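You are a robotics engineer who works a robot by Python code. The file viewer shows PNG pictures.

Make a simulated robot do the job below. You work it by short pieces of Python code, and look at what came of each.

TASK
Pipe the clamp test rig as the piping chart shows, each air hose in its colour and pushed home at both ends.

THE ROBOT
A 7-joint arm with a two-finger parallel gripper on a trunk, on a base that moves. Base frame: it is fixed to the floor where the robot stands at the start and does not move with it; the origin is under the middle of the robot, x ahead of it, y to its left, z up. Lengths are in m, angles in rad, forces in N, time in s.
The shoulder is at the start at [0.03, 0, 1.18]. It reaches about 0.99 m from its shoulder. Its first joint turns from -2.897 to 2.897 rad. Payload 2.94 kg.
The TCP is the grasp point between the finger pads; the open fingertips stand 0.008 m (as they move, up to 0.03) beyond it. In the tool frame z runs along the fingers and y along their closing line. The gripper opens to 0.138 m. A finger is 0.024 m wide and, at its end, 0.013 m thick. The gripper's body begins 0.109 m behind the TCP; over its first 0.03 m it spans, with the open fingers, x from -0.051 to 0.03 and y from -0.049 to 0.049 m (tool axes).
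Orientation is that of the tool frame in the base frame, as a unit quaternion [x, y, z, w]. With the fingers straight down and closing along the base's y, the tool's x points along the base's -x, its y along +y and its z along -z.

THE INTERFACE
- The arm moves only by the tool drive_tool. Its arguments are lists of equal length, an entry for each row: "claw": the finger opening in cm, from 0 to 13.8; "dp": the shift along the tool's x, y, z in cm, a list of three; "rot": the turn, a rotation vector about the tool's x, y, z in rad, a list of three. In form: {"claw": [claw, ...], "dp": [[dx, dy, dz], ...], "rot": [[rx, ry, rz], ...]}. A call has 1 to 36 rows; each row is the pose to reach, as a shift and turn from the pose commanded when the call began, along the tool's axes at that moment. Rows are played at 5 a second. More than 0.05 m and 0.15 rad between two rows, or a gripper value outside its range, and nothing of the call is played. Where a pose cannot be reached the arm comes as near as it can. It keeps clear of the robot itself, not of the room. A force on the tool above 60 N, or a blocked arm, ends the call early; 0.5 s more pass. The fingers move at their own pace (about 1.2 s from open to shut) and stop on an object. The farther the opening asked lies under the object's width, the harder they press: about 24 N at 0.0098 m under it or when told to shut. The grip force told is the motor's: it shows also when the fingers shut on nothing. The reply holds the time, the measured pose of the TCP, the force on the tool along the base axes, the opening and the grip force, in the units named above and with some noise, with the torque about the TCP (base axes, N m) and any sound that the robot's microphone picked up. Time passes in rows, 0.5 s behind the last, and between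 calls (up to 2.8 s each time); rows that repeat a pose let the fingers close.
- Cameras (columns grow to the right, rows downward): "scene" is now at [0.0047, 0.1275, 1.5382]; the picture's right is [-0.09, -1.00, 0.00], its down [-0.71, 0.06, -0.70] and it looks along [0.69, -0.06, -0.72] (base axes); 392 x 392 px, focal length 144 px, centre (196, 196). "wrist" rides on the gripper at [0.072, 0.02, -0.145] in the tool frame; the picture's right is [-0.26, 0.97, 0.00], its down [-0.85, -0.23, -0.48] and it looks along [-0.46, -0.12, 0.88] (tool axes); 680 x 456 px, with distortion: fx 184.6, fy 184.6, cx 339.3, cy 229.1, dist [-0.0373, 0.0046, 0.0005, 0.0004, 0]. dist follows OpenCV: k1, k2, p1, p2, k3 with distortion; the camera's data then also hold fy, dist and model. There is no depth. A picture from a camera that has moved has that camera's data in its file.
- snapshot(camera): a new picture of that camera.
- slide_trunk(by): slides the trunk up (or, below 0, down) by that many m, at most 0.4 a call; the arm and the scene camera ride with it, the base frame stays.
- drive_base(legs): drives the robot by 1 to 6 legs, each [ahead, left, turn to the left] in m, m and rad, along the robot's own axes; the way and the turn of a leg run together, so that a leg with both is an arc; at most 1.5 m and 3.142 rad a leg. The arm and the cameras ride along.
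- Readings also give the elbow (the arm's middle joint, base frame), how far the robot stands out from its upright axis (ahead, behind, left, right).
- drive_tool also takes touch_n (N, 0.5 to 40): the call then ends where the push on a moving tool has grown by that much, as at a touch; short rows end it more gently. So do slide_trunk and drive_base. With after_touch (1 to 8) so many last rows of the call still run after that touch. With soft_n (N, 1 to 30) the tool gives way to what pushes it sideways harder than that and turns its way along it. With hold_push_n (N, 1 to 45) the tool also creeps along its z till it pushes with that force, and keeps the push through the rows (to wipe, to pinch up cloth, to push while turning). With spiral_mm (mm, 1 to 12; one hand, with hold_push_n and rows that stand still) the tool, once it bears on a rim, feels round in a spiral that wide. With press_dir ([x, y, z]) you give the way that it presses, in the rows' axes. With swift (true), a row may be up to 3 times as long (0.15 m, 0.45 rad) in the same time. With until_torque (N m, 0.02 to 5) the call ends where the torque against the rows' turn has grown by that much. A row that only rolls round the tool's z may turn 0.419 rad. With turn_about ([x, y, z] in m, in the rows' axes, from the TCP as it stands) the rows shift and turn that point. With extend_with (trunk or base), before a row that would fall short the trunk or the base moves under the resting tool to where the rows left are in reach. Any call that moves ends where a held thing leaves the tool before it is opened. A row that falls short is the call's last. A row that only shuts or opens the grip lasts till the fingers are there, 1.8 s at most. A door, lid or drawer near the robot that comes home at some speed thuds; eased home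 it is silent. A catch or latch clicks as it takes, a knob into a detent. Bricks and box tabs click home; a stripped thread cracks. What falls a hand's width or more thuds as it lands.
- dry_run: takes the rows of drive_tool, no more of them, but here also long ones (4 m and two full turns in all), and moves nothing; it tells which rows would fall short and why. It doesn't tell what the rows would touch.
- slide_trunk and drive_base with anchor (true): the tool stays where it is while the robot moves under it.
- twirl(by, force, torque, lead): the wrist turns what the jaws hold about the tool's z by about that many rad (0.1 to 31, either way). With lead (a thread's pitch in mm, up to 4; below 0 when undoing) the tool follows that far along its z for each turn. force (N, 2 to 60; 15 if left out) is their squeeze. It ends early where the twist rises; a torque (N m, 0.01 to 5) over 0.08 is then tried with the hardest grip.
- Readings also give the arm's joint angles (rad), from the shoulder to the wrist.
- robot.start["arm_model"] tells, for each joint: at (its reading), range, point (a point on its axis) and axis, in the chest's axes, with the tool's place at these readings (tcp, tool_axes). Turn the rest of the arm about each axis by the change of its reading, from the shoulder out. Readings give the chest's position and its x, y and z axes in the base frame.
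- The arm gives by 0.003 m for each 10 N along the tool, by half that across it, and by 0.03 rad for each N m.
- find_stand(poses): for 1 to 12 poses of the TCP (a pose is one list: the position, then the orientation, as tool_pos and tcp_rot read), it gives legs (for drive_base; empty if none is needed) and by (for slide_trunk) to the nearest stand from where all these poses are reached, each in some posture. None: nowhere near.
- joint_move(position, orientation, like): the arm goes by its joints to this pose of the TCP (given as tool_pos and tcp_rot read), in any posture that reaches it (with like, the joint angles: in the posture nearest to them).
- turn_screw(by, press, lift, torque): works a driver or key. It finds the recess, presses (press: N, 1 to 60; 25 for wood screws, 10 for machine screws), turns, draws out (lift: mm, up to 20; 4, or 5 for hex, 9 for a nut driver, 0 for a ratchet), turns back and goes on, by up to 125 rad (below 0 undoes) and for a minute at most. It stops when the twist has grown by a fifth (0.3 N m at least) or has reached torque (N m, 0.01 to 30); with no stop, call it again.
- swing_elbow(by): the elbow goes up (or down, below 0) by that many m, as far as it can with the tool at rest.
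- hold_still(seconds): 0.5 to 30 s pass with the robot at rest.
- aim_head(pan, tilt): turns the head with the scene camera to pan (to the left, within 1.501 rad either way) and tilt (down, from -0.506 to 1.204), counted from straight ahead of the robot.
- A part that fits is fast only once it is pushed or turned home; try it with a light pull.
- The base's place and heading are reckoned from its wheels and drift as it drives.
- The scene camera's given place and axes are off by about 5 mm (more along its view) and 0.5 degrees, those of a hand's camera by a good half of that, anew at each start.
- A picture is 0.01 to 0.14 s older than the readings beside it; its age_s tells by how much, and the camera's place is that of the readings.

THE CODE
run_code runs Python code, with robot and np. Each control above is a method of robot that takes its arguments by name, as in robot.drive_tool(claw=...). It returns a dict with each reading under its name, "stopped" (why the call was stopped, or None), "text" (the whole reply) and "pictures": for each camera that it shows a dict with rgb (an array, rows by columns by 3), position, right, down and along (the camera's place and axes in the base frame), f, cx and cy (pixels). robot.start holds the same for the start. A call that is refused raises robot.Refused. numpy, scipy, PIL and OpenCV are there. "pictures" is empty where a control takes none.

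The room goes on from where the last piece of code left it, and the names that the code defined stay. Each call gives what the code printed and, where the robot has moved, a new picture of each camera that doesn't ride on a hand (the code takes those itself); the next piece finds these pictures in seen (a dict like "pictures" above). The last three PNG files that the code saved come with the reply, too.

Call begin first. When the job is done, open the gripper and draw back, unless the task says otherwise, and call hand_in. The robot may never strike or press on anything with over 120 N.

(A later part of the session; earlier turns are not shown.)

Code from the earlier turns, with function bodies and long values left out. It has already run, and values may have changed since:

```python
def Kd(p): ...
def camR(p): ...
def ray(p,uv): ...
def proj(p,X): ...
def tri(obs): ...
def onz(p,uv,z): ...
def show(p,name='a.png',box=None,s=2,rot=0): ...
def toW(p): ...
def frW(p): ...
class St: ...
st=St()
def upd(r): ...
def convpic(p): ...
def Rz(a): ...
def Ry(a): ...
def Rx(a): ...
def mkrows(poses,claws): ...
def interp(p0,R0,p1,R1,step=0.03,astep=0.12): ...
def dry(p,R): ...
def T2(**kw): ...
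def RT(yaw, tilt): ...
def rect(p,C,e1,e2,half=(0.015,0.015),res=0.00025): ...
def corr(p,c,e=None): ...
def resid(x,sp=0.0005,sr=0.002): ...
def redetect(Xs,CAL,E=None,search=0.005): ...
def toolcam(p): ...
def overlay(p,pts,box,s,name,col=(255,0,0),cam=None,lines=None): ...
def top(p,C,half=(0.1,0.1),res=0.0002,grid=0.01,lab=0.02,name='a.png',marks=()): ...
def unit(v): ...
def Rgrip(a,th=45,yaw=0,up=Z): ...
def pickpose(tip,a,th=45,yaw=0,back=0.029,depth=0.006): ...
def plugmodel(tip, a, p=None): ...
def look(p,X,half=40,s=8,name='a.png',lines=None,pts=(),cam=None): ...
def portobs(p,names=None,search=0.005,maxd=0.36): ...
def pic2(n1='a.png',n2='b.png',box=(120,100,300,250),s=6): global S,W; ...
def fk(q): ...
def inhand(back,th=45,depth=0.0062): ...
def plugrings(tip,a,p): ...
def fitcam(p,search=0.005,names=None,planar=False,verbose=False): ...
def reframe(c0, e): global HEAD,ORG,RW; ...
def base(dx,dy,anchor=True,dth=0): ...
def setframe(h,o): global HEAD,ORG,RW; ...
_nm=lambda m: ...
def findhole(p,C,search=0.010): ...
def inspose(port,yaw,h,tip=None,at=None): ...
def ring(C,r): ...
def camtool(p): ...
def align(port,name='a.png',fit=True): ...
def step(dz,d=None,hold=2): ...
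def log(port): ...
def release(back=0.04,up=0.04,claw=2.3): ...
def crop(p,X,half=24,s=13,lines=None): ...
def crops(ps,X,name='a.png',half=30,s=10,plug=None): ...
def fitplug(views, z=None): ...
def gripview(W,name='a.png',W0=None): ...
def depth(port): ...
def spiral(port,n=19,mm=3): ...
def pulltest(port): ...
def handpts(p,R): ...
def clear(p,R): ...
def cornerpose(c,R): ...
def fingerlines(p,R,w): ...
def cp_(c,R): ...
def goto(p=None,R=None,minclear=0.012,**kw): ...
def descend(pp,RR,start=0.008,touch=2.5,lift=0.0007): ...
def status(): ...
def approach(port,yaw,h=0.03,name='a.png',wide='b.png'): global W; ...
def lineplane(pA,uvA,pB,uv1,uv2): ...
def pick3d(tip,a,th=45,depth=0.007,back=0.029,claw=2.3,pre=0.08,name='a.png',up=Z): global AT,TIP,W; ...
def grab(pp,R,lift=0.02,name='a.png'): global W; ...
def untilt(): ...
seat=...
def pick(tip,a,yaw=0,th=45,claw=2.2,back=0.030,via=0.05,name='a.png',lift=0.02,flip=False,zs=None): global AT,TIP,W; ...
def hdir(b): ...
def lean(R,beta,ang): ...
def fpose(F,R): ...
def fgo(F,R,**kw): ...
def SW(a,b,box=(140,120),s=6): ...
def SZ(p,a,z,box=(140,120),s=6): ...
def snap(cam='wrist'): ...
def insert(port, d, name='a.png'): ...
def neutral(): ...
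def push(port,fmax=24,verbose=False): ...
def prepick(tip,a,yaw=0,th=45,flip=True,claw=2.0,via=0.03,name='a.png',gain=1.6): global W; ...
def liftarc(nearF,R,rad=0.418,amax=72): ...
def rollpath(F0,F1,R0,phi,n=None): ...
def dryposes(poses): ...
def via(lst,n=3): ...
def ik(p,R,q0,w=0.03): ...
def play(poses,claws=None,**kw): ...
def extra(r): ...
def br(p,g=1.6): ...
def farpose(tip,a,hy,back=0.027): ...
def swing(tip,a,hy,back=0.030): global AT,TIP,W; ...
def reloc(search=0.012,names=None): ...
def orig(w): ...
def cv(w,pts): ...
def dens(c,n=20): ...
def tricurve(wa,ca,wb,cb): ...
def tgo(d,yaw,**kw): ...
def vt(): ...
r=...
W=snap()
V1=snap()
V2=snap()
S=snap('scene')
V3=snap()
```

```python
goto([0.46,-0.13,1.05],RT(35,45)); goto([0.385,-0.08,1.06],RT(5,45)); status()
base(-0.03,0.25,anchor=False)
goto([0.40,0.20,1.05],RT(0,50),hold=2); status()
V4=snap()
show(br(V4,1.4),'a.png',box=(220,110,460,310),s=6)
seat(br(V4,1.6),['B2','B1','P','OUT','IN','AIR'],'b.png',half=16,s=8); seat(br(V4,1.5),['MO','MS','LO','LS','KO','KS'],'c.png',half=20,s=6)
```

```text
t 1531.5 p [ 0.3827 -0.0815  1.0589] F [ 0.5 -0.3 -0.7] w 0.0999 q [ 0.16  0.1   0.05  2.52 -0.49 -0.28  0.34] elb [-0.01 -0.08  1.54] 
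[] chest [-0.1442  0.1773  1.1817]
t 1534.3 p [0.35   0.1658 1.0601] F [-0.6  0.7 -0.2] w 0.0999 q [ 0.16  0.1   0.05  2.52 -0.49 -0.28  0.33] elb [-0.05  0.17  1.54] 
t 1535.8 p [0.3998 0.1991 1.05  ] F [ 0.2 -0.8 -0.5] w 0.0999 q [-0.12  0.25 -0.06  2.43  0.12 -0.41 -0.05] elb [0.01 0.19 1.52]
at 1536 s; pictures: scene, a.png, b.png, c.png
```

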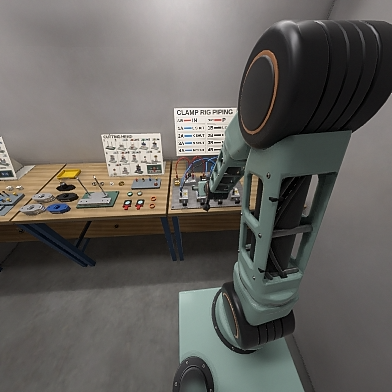

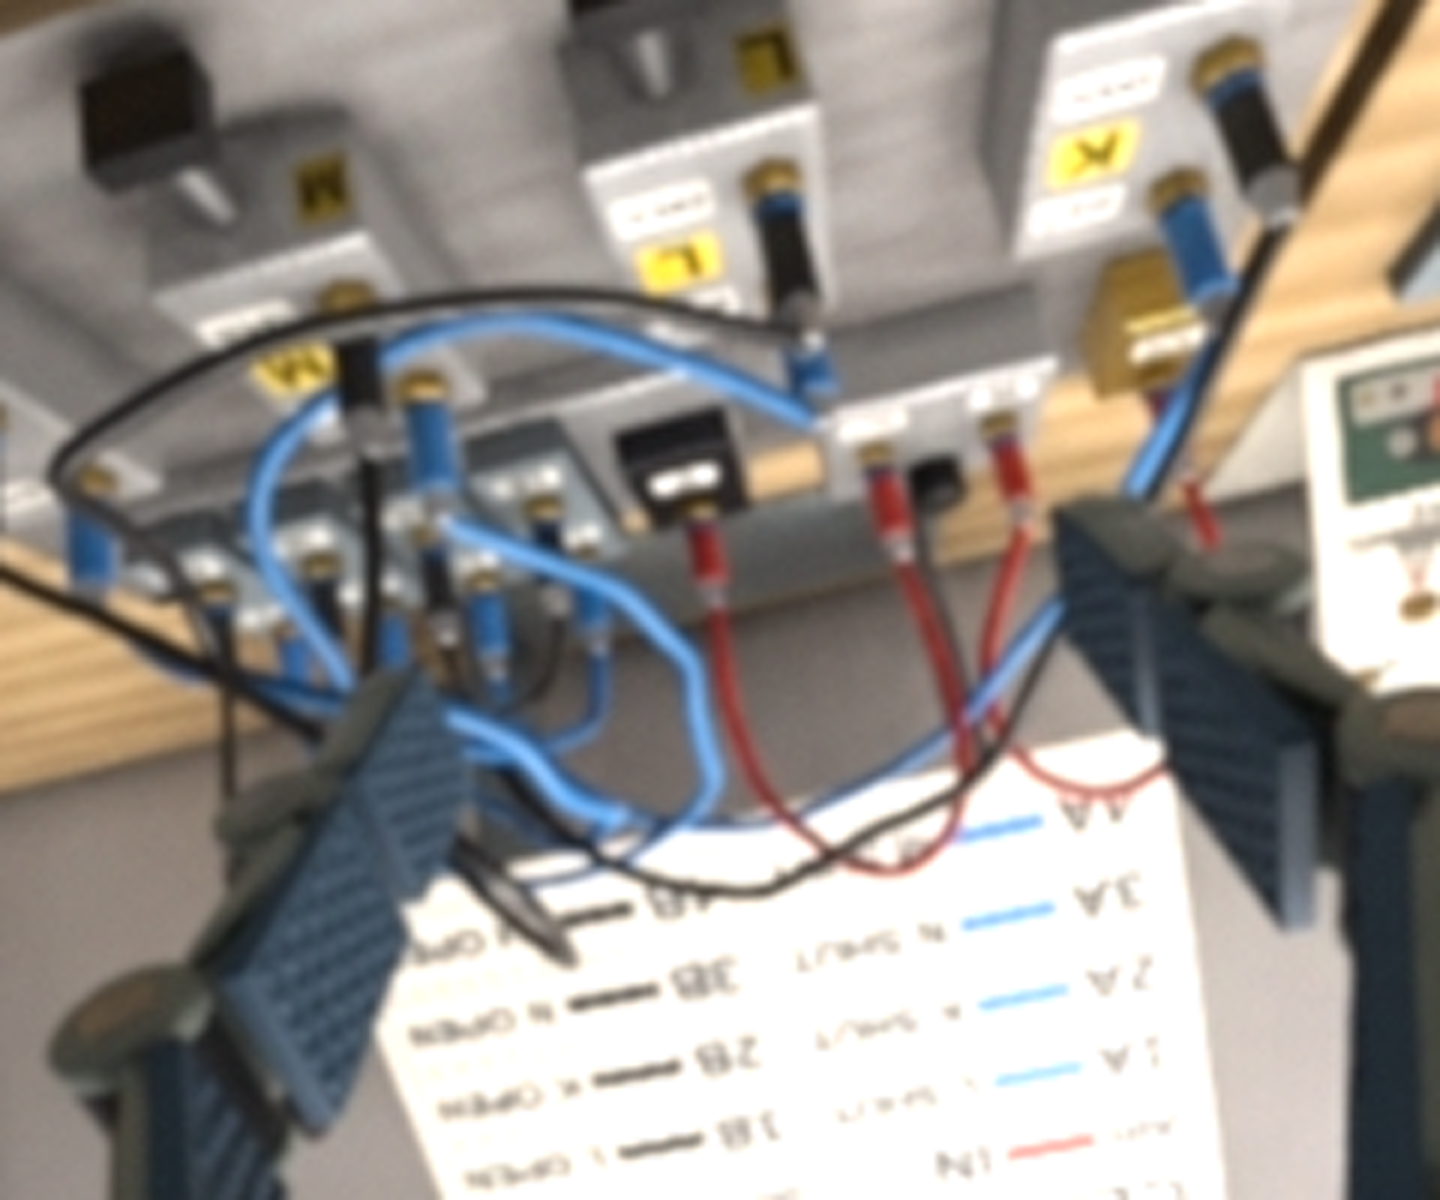

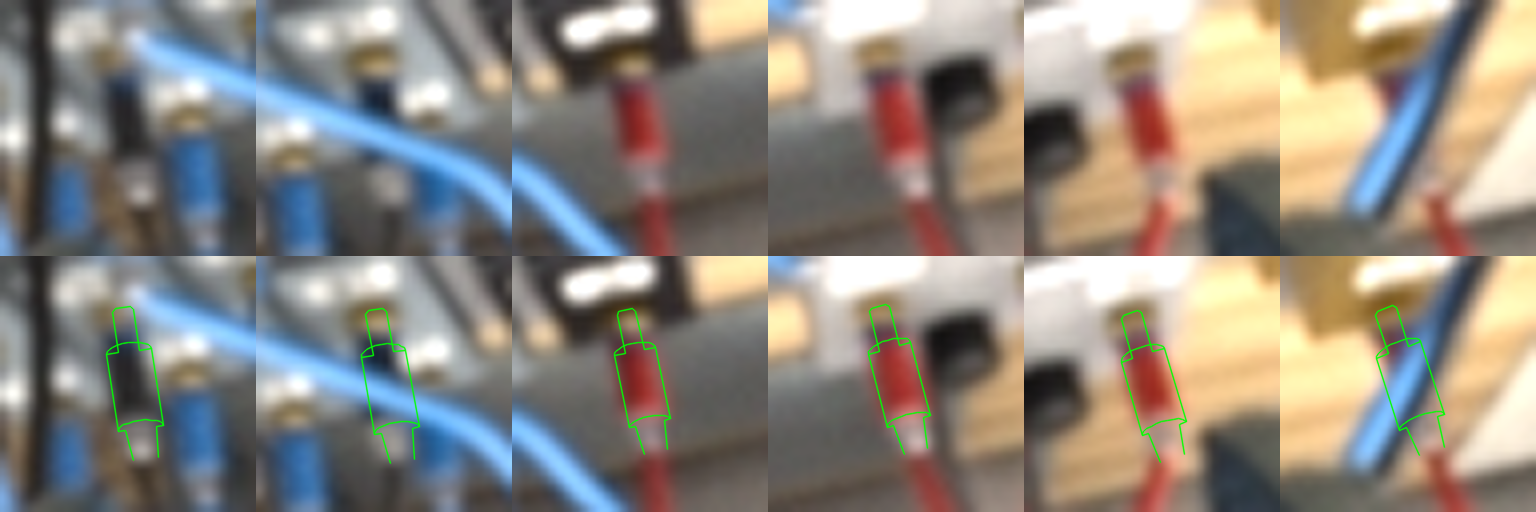

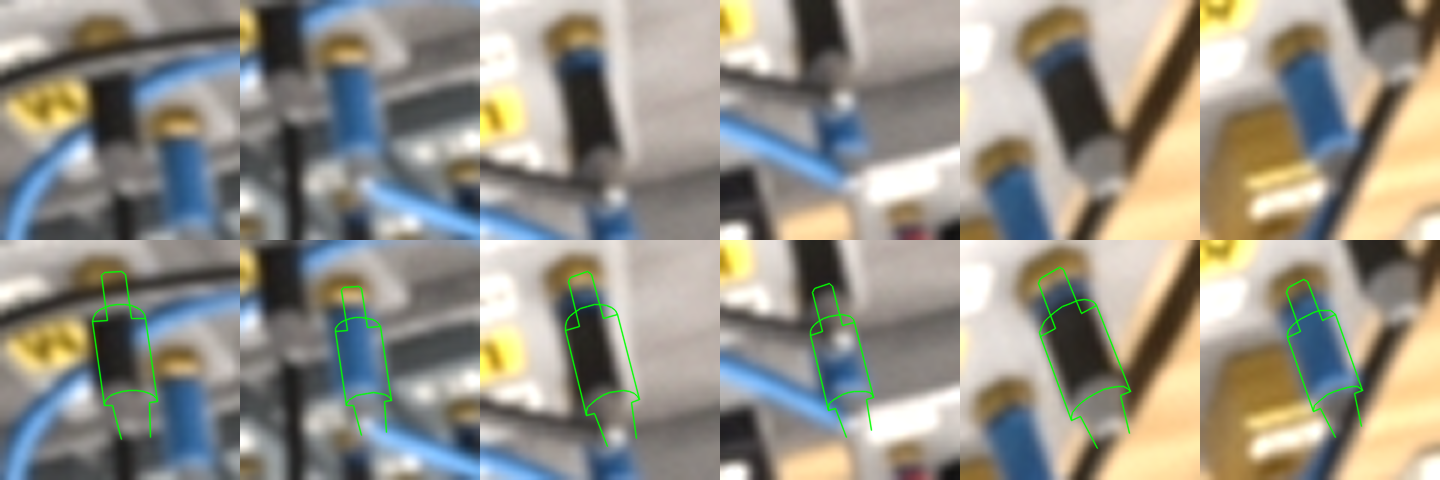

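```python
goto([0.40,0.13,1.055],RT(12,50),hold=2); status()
V5=snap()
seat(br(V5,1.6),['B1','P','OUT','IN','AIR','LS'],'b.png',half=16,s=8)
goto([0.385,0.10,1.06],RT(0,48)); status()
base(-0.15,0.0,anchor=True if False else False)
goto([st.cp[0]+0.03,st.cp[1]-0.16,1.06],RT(0,48),hold=2); status()
V6=snap(); show(br(V6,1.2),'a.png',box=(250,130,530,370),s=5,rot=2)
S=snap('scene'); show(S,'c.png',box=(100,90,280,230),s=6)
print(st.r['text'])
```

```text
t 1537.0 p [0.3992 0.13   1.0559] F [ 0.2 -0.4  0.2] w 0.0999 q [ 0.42  0.26  0.13  2.38 -0.89 -0.46  0.48] elb [0.   0.13 1.52] 
t 1537.9 p [0.3846 0.1001 1.0596] F [ 0.3 -0.1 -0.2] w 0.0999 q [ 0.32  0.2   0.06  2.42 -0.56 -0.36  0.34] elb [-0.01  0.15  1.53] 
["stopped in leg 1: the robot was blocked (the scanner: something stands in the base's way); the commanded pose is now the measured one"] chest [-0.2259  0.1762  1.1824]
t 1542.4 p [0.3054 0.1003 1.0576] F [0.2 0.2 0. ] w 0.0999 q [ 0.32  0.2   0.06  2.42 -0.55 -0.36  0.34] elb [-0.09  0.15  1.53] STOP
t 1544.1 p [ 0.3348 -0.0586  1.0614] F [ 0.4  0.7 -0.7] w 0.0999 q [ 0.73  0.39  0.1   2.11 -1.4  -0.43  0.9 ] elb [-0.07  0.07  1.5 ] 
t: 1544.1
tool_pos: [0.4277, -0.0517, 1.0614]
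tcp_rot: [-0.264, 0.874, 0.119, 0.39]
contact_force: [0.0, 0.8, -0.7]
mean force: [0.4, -0.25, -0.08]
torque: [-0.02, 0.02, -0.02]
width: 0.0999
grasp_force: 0.0
joint angles: [0.726, 0.391, 0.103, 2.108, -1.395, -0.428, 0.904]
elbow: [0.0223, -0.1655, 1.5041]
joints allow a turn about the tool's z of: [2.094, -3.84]
trunk travel left (down, up): [-0.402, 0.052]
robot x, y, heading: [-0.1711, -0.1666, 0.599]
stands out: [0.584, 0.283, 0.283, 0.315]
chest position: [-0.169, -0.1679, 1.1824]
chest axes: [[0.8269, 0.5623, 0.0], [-0.5623, 0.8269, -0.0002], [-0.0001, 0.0001, 1.0]]
head pan, tilt: [-0.087, 0.799]
stops so far: 3
at 1544 s; pictures: scene, b.png, a.png, c.png
```

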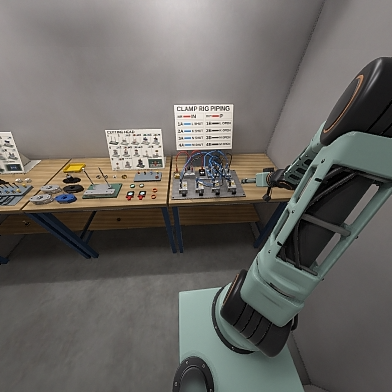

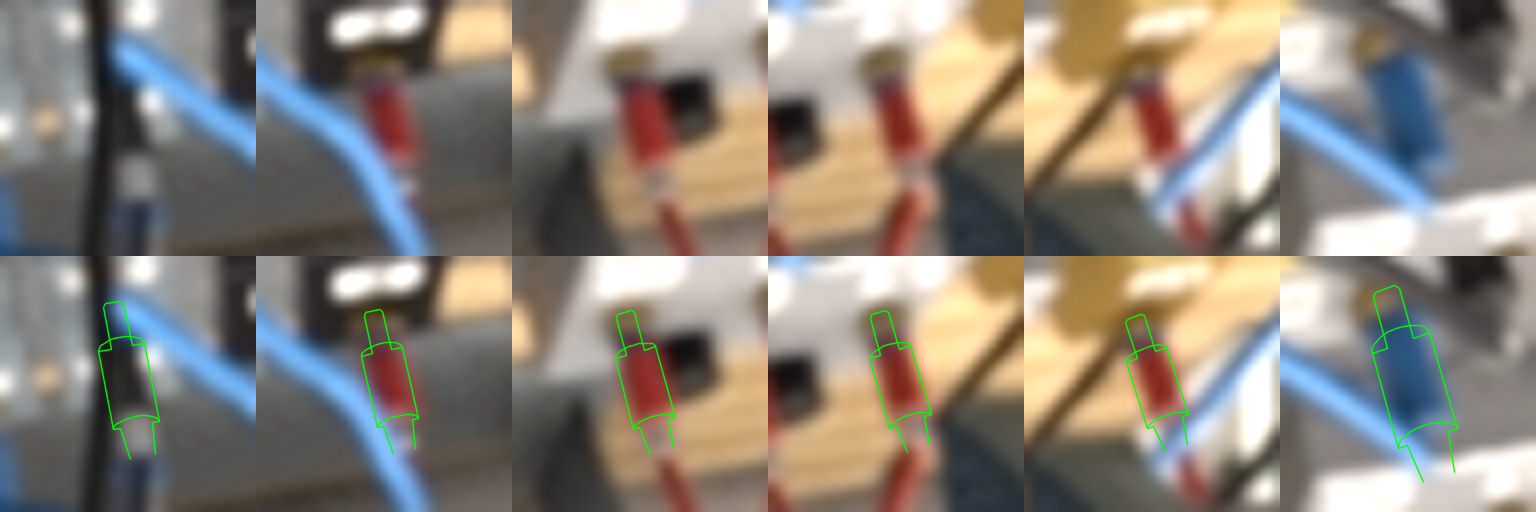

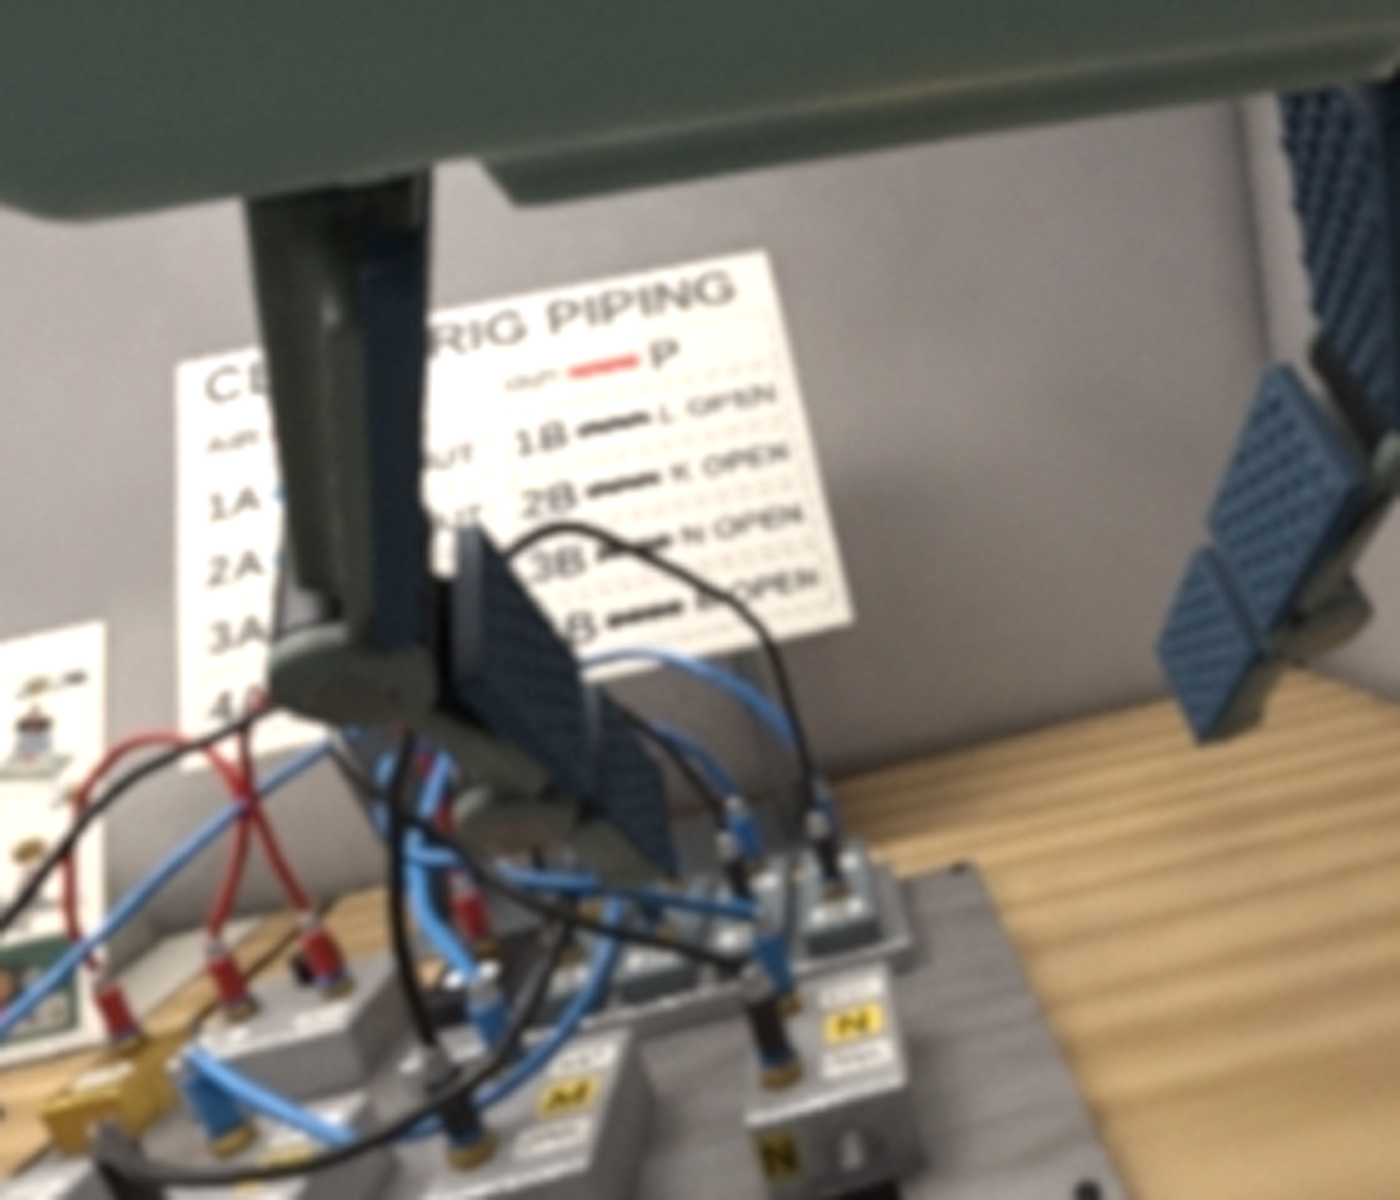

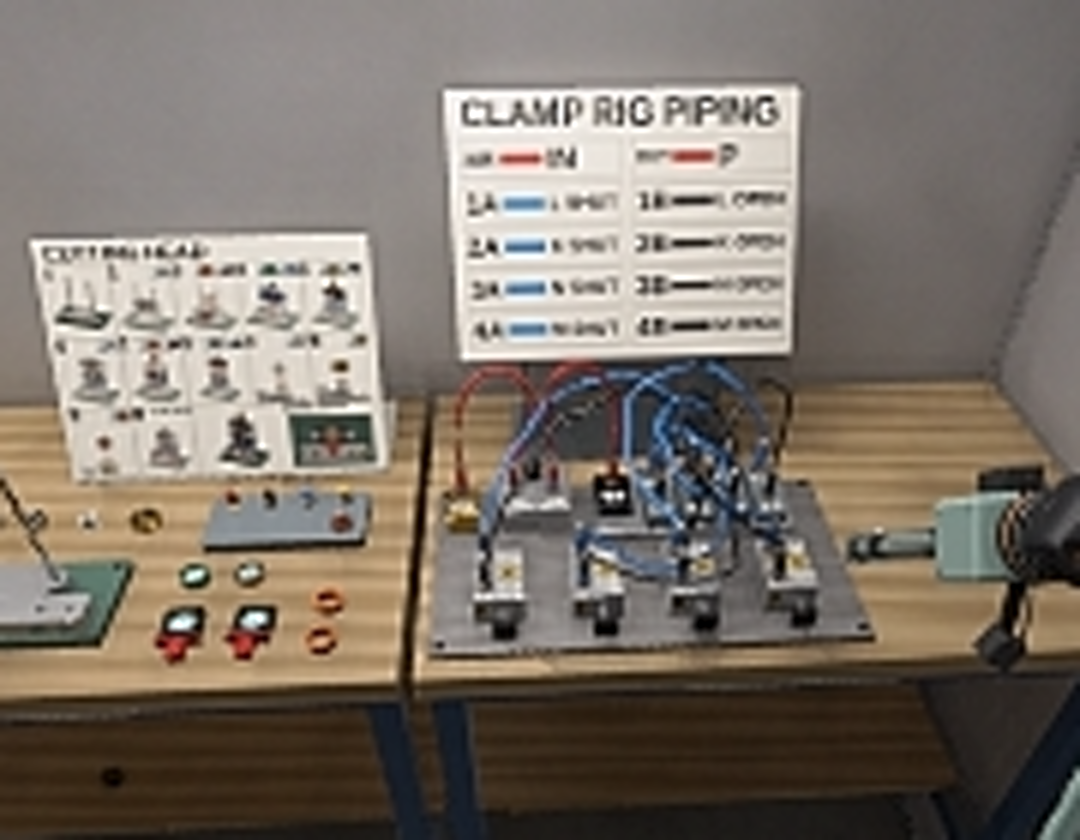

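```python
base(0.05,0.0,anchor=True)
goto([0.33,-0.12,1.12],RT(20,10),hold=2); status()
V7=snap(); show(br(V7,1.2),'a.png',s=2)
r=upd(robot.hold_still(seconds=2)); print(r['text'])
S=snap('scene'); show(S,'c.png',box=(100,90,280,230),s=6)
```

```text
[] chest [-0.1754  0.1773  1.1822]
t 1546.0 p [ 0.3357 -0.0597  1.0609] F [-0.7  0.4  0. ] w 0.0999 q [ 0.78  0.31  0.07  2.24 -1.37 -0.5   0.82] elb [-0.04  0.08  1.52] 
t 1547.8 p [ 0.3294 -0.12    1.1194] F [ 0.1  0.4 -0.9] w 0.0999 q [ 0.39  0.49 -0.34  1.48 -2.79 -1.12  1.96] elb [0.03 0.09 1.48] 
t: 1549.8
tool_pos: [0.4575, -0.1053, 1.1192]
tcp_rot: [-0.45, 0.889, 0.04, 0.081]
contact_force: [-0.1, -0.9, -0.2]
mean force: [0.27, -0.25, 0.18]
torque: [0.02, -0.01, 0.0]
width: 0.0999
grasp_force: 0.0
joint angles: [0.396, 0.49, -0.344, 1.485, -2.793, -1.119, 1.965]
elbow: [0.0939, -0.093, 1.484]
trunk travel left (down, up): [-0.402, 0.052]
robot x, y, heading: [-0.1282, -0.1408, 0.596]
stands out: [0.538, 0.283, 0.283, 0.375]
chest position: [-0.1274, -0.1391, 1.1826]
chest axes: [[0.8262, 0.5633, 0.0], [-0.5633, 0.8262, 0.0], [0.0, 0.0, 1.0]]
head pan, tilt: [-0.087, 0.799]
stops so far: 3
at 1550 s; pictures: scene, a.png, c.png
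```

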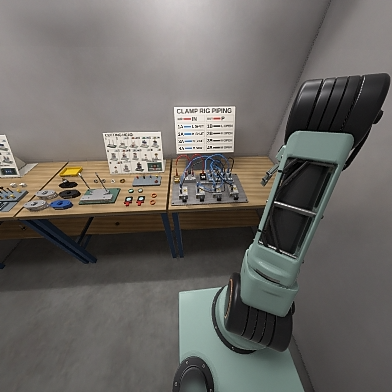

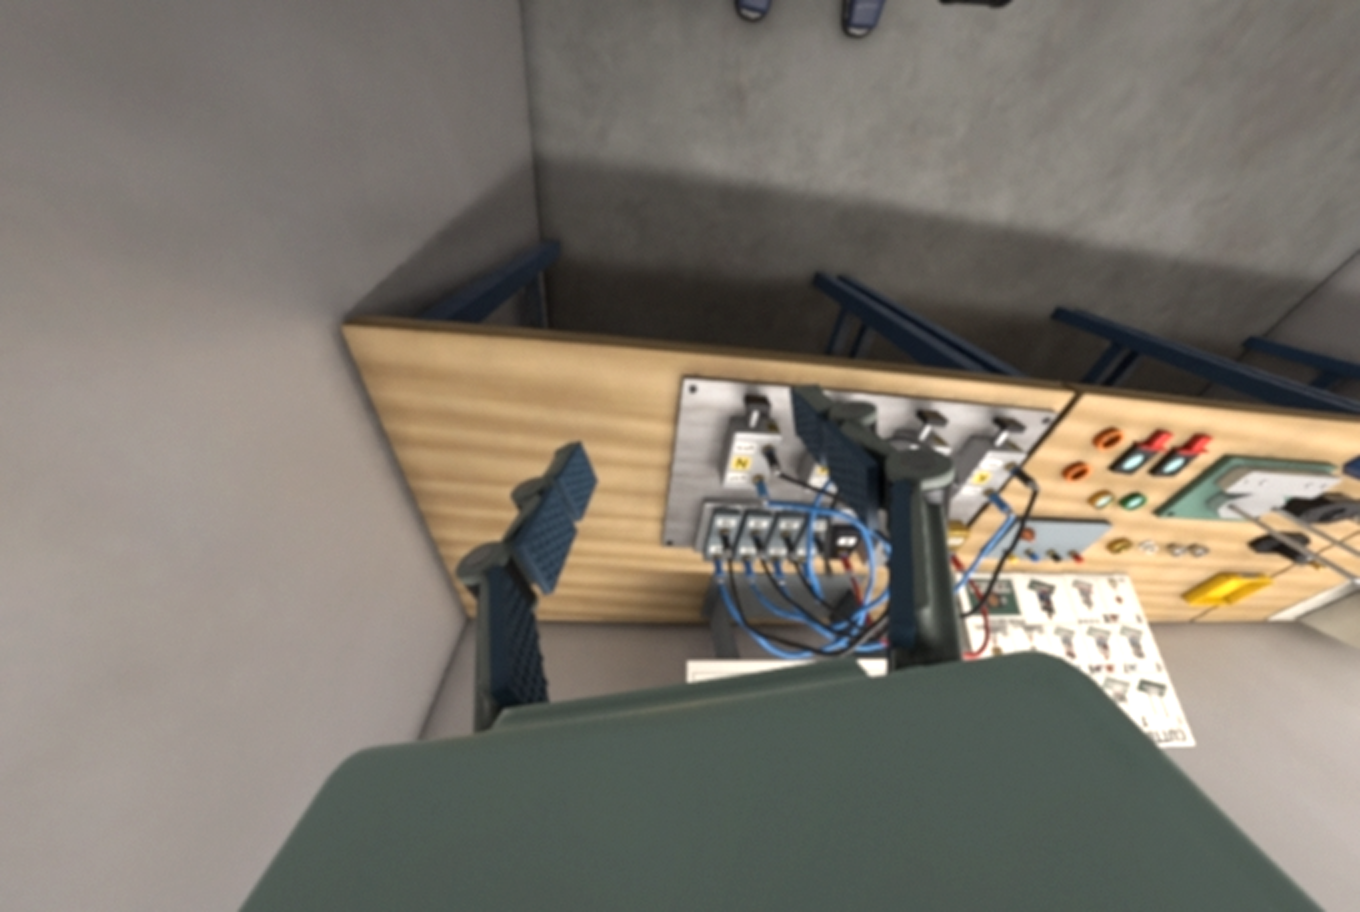

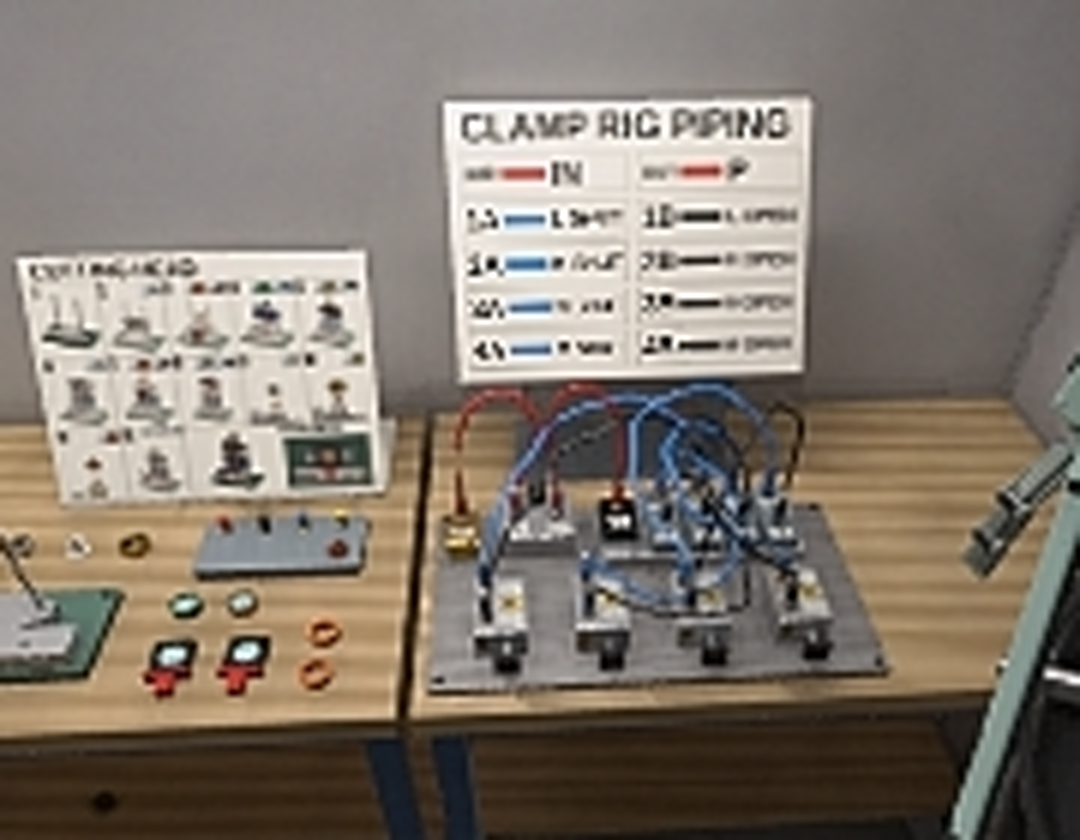

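Request:
hand_in()

```text
Handed in.
```

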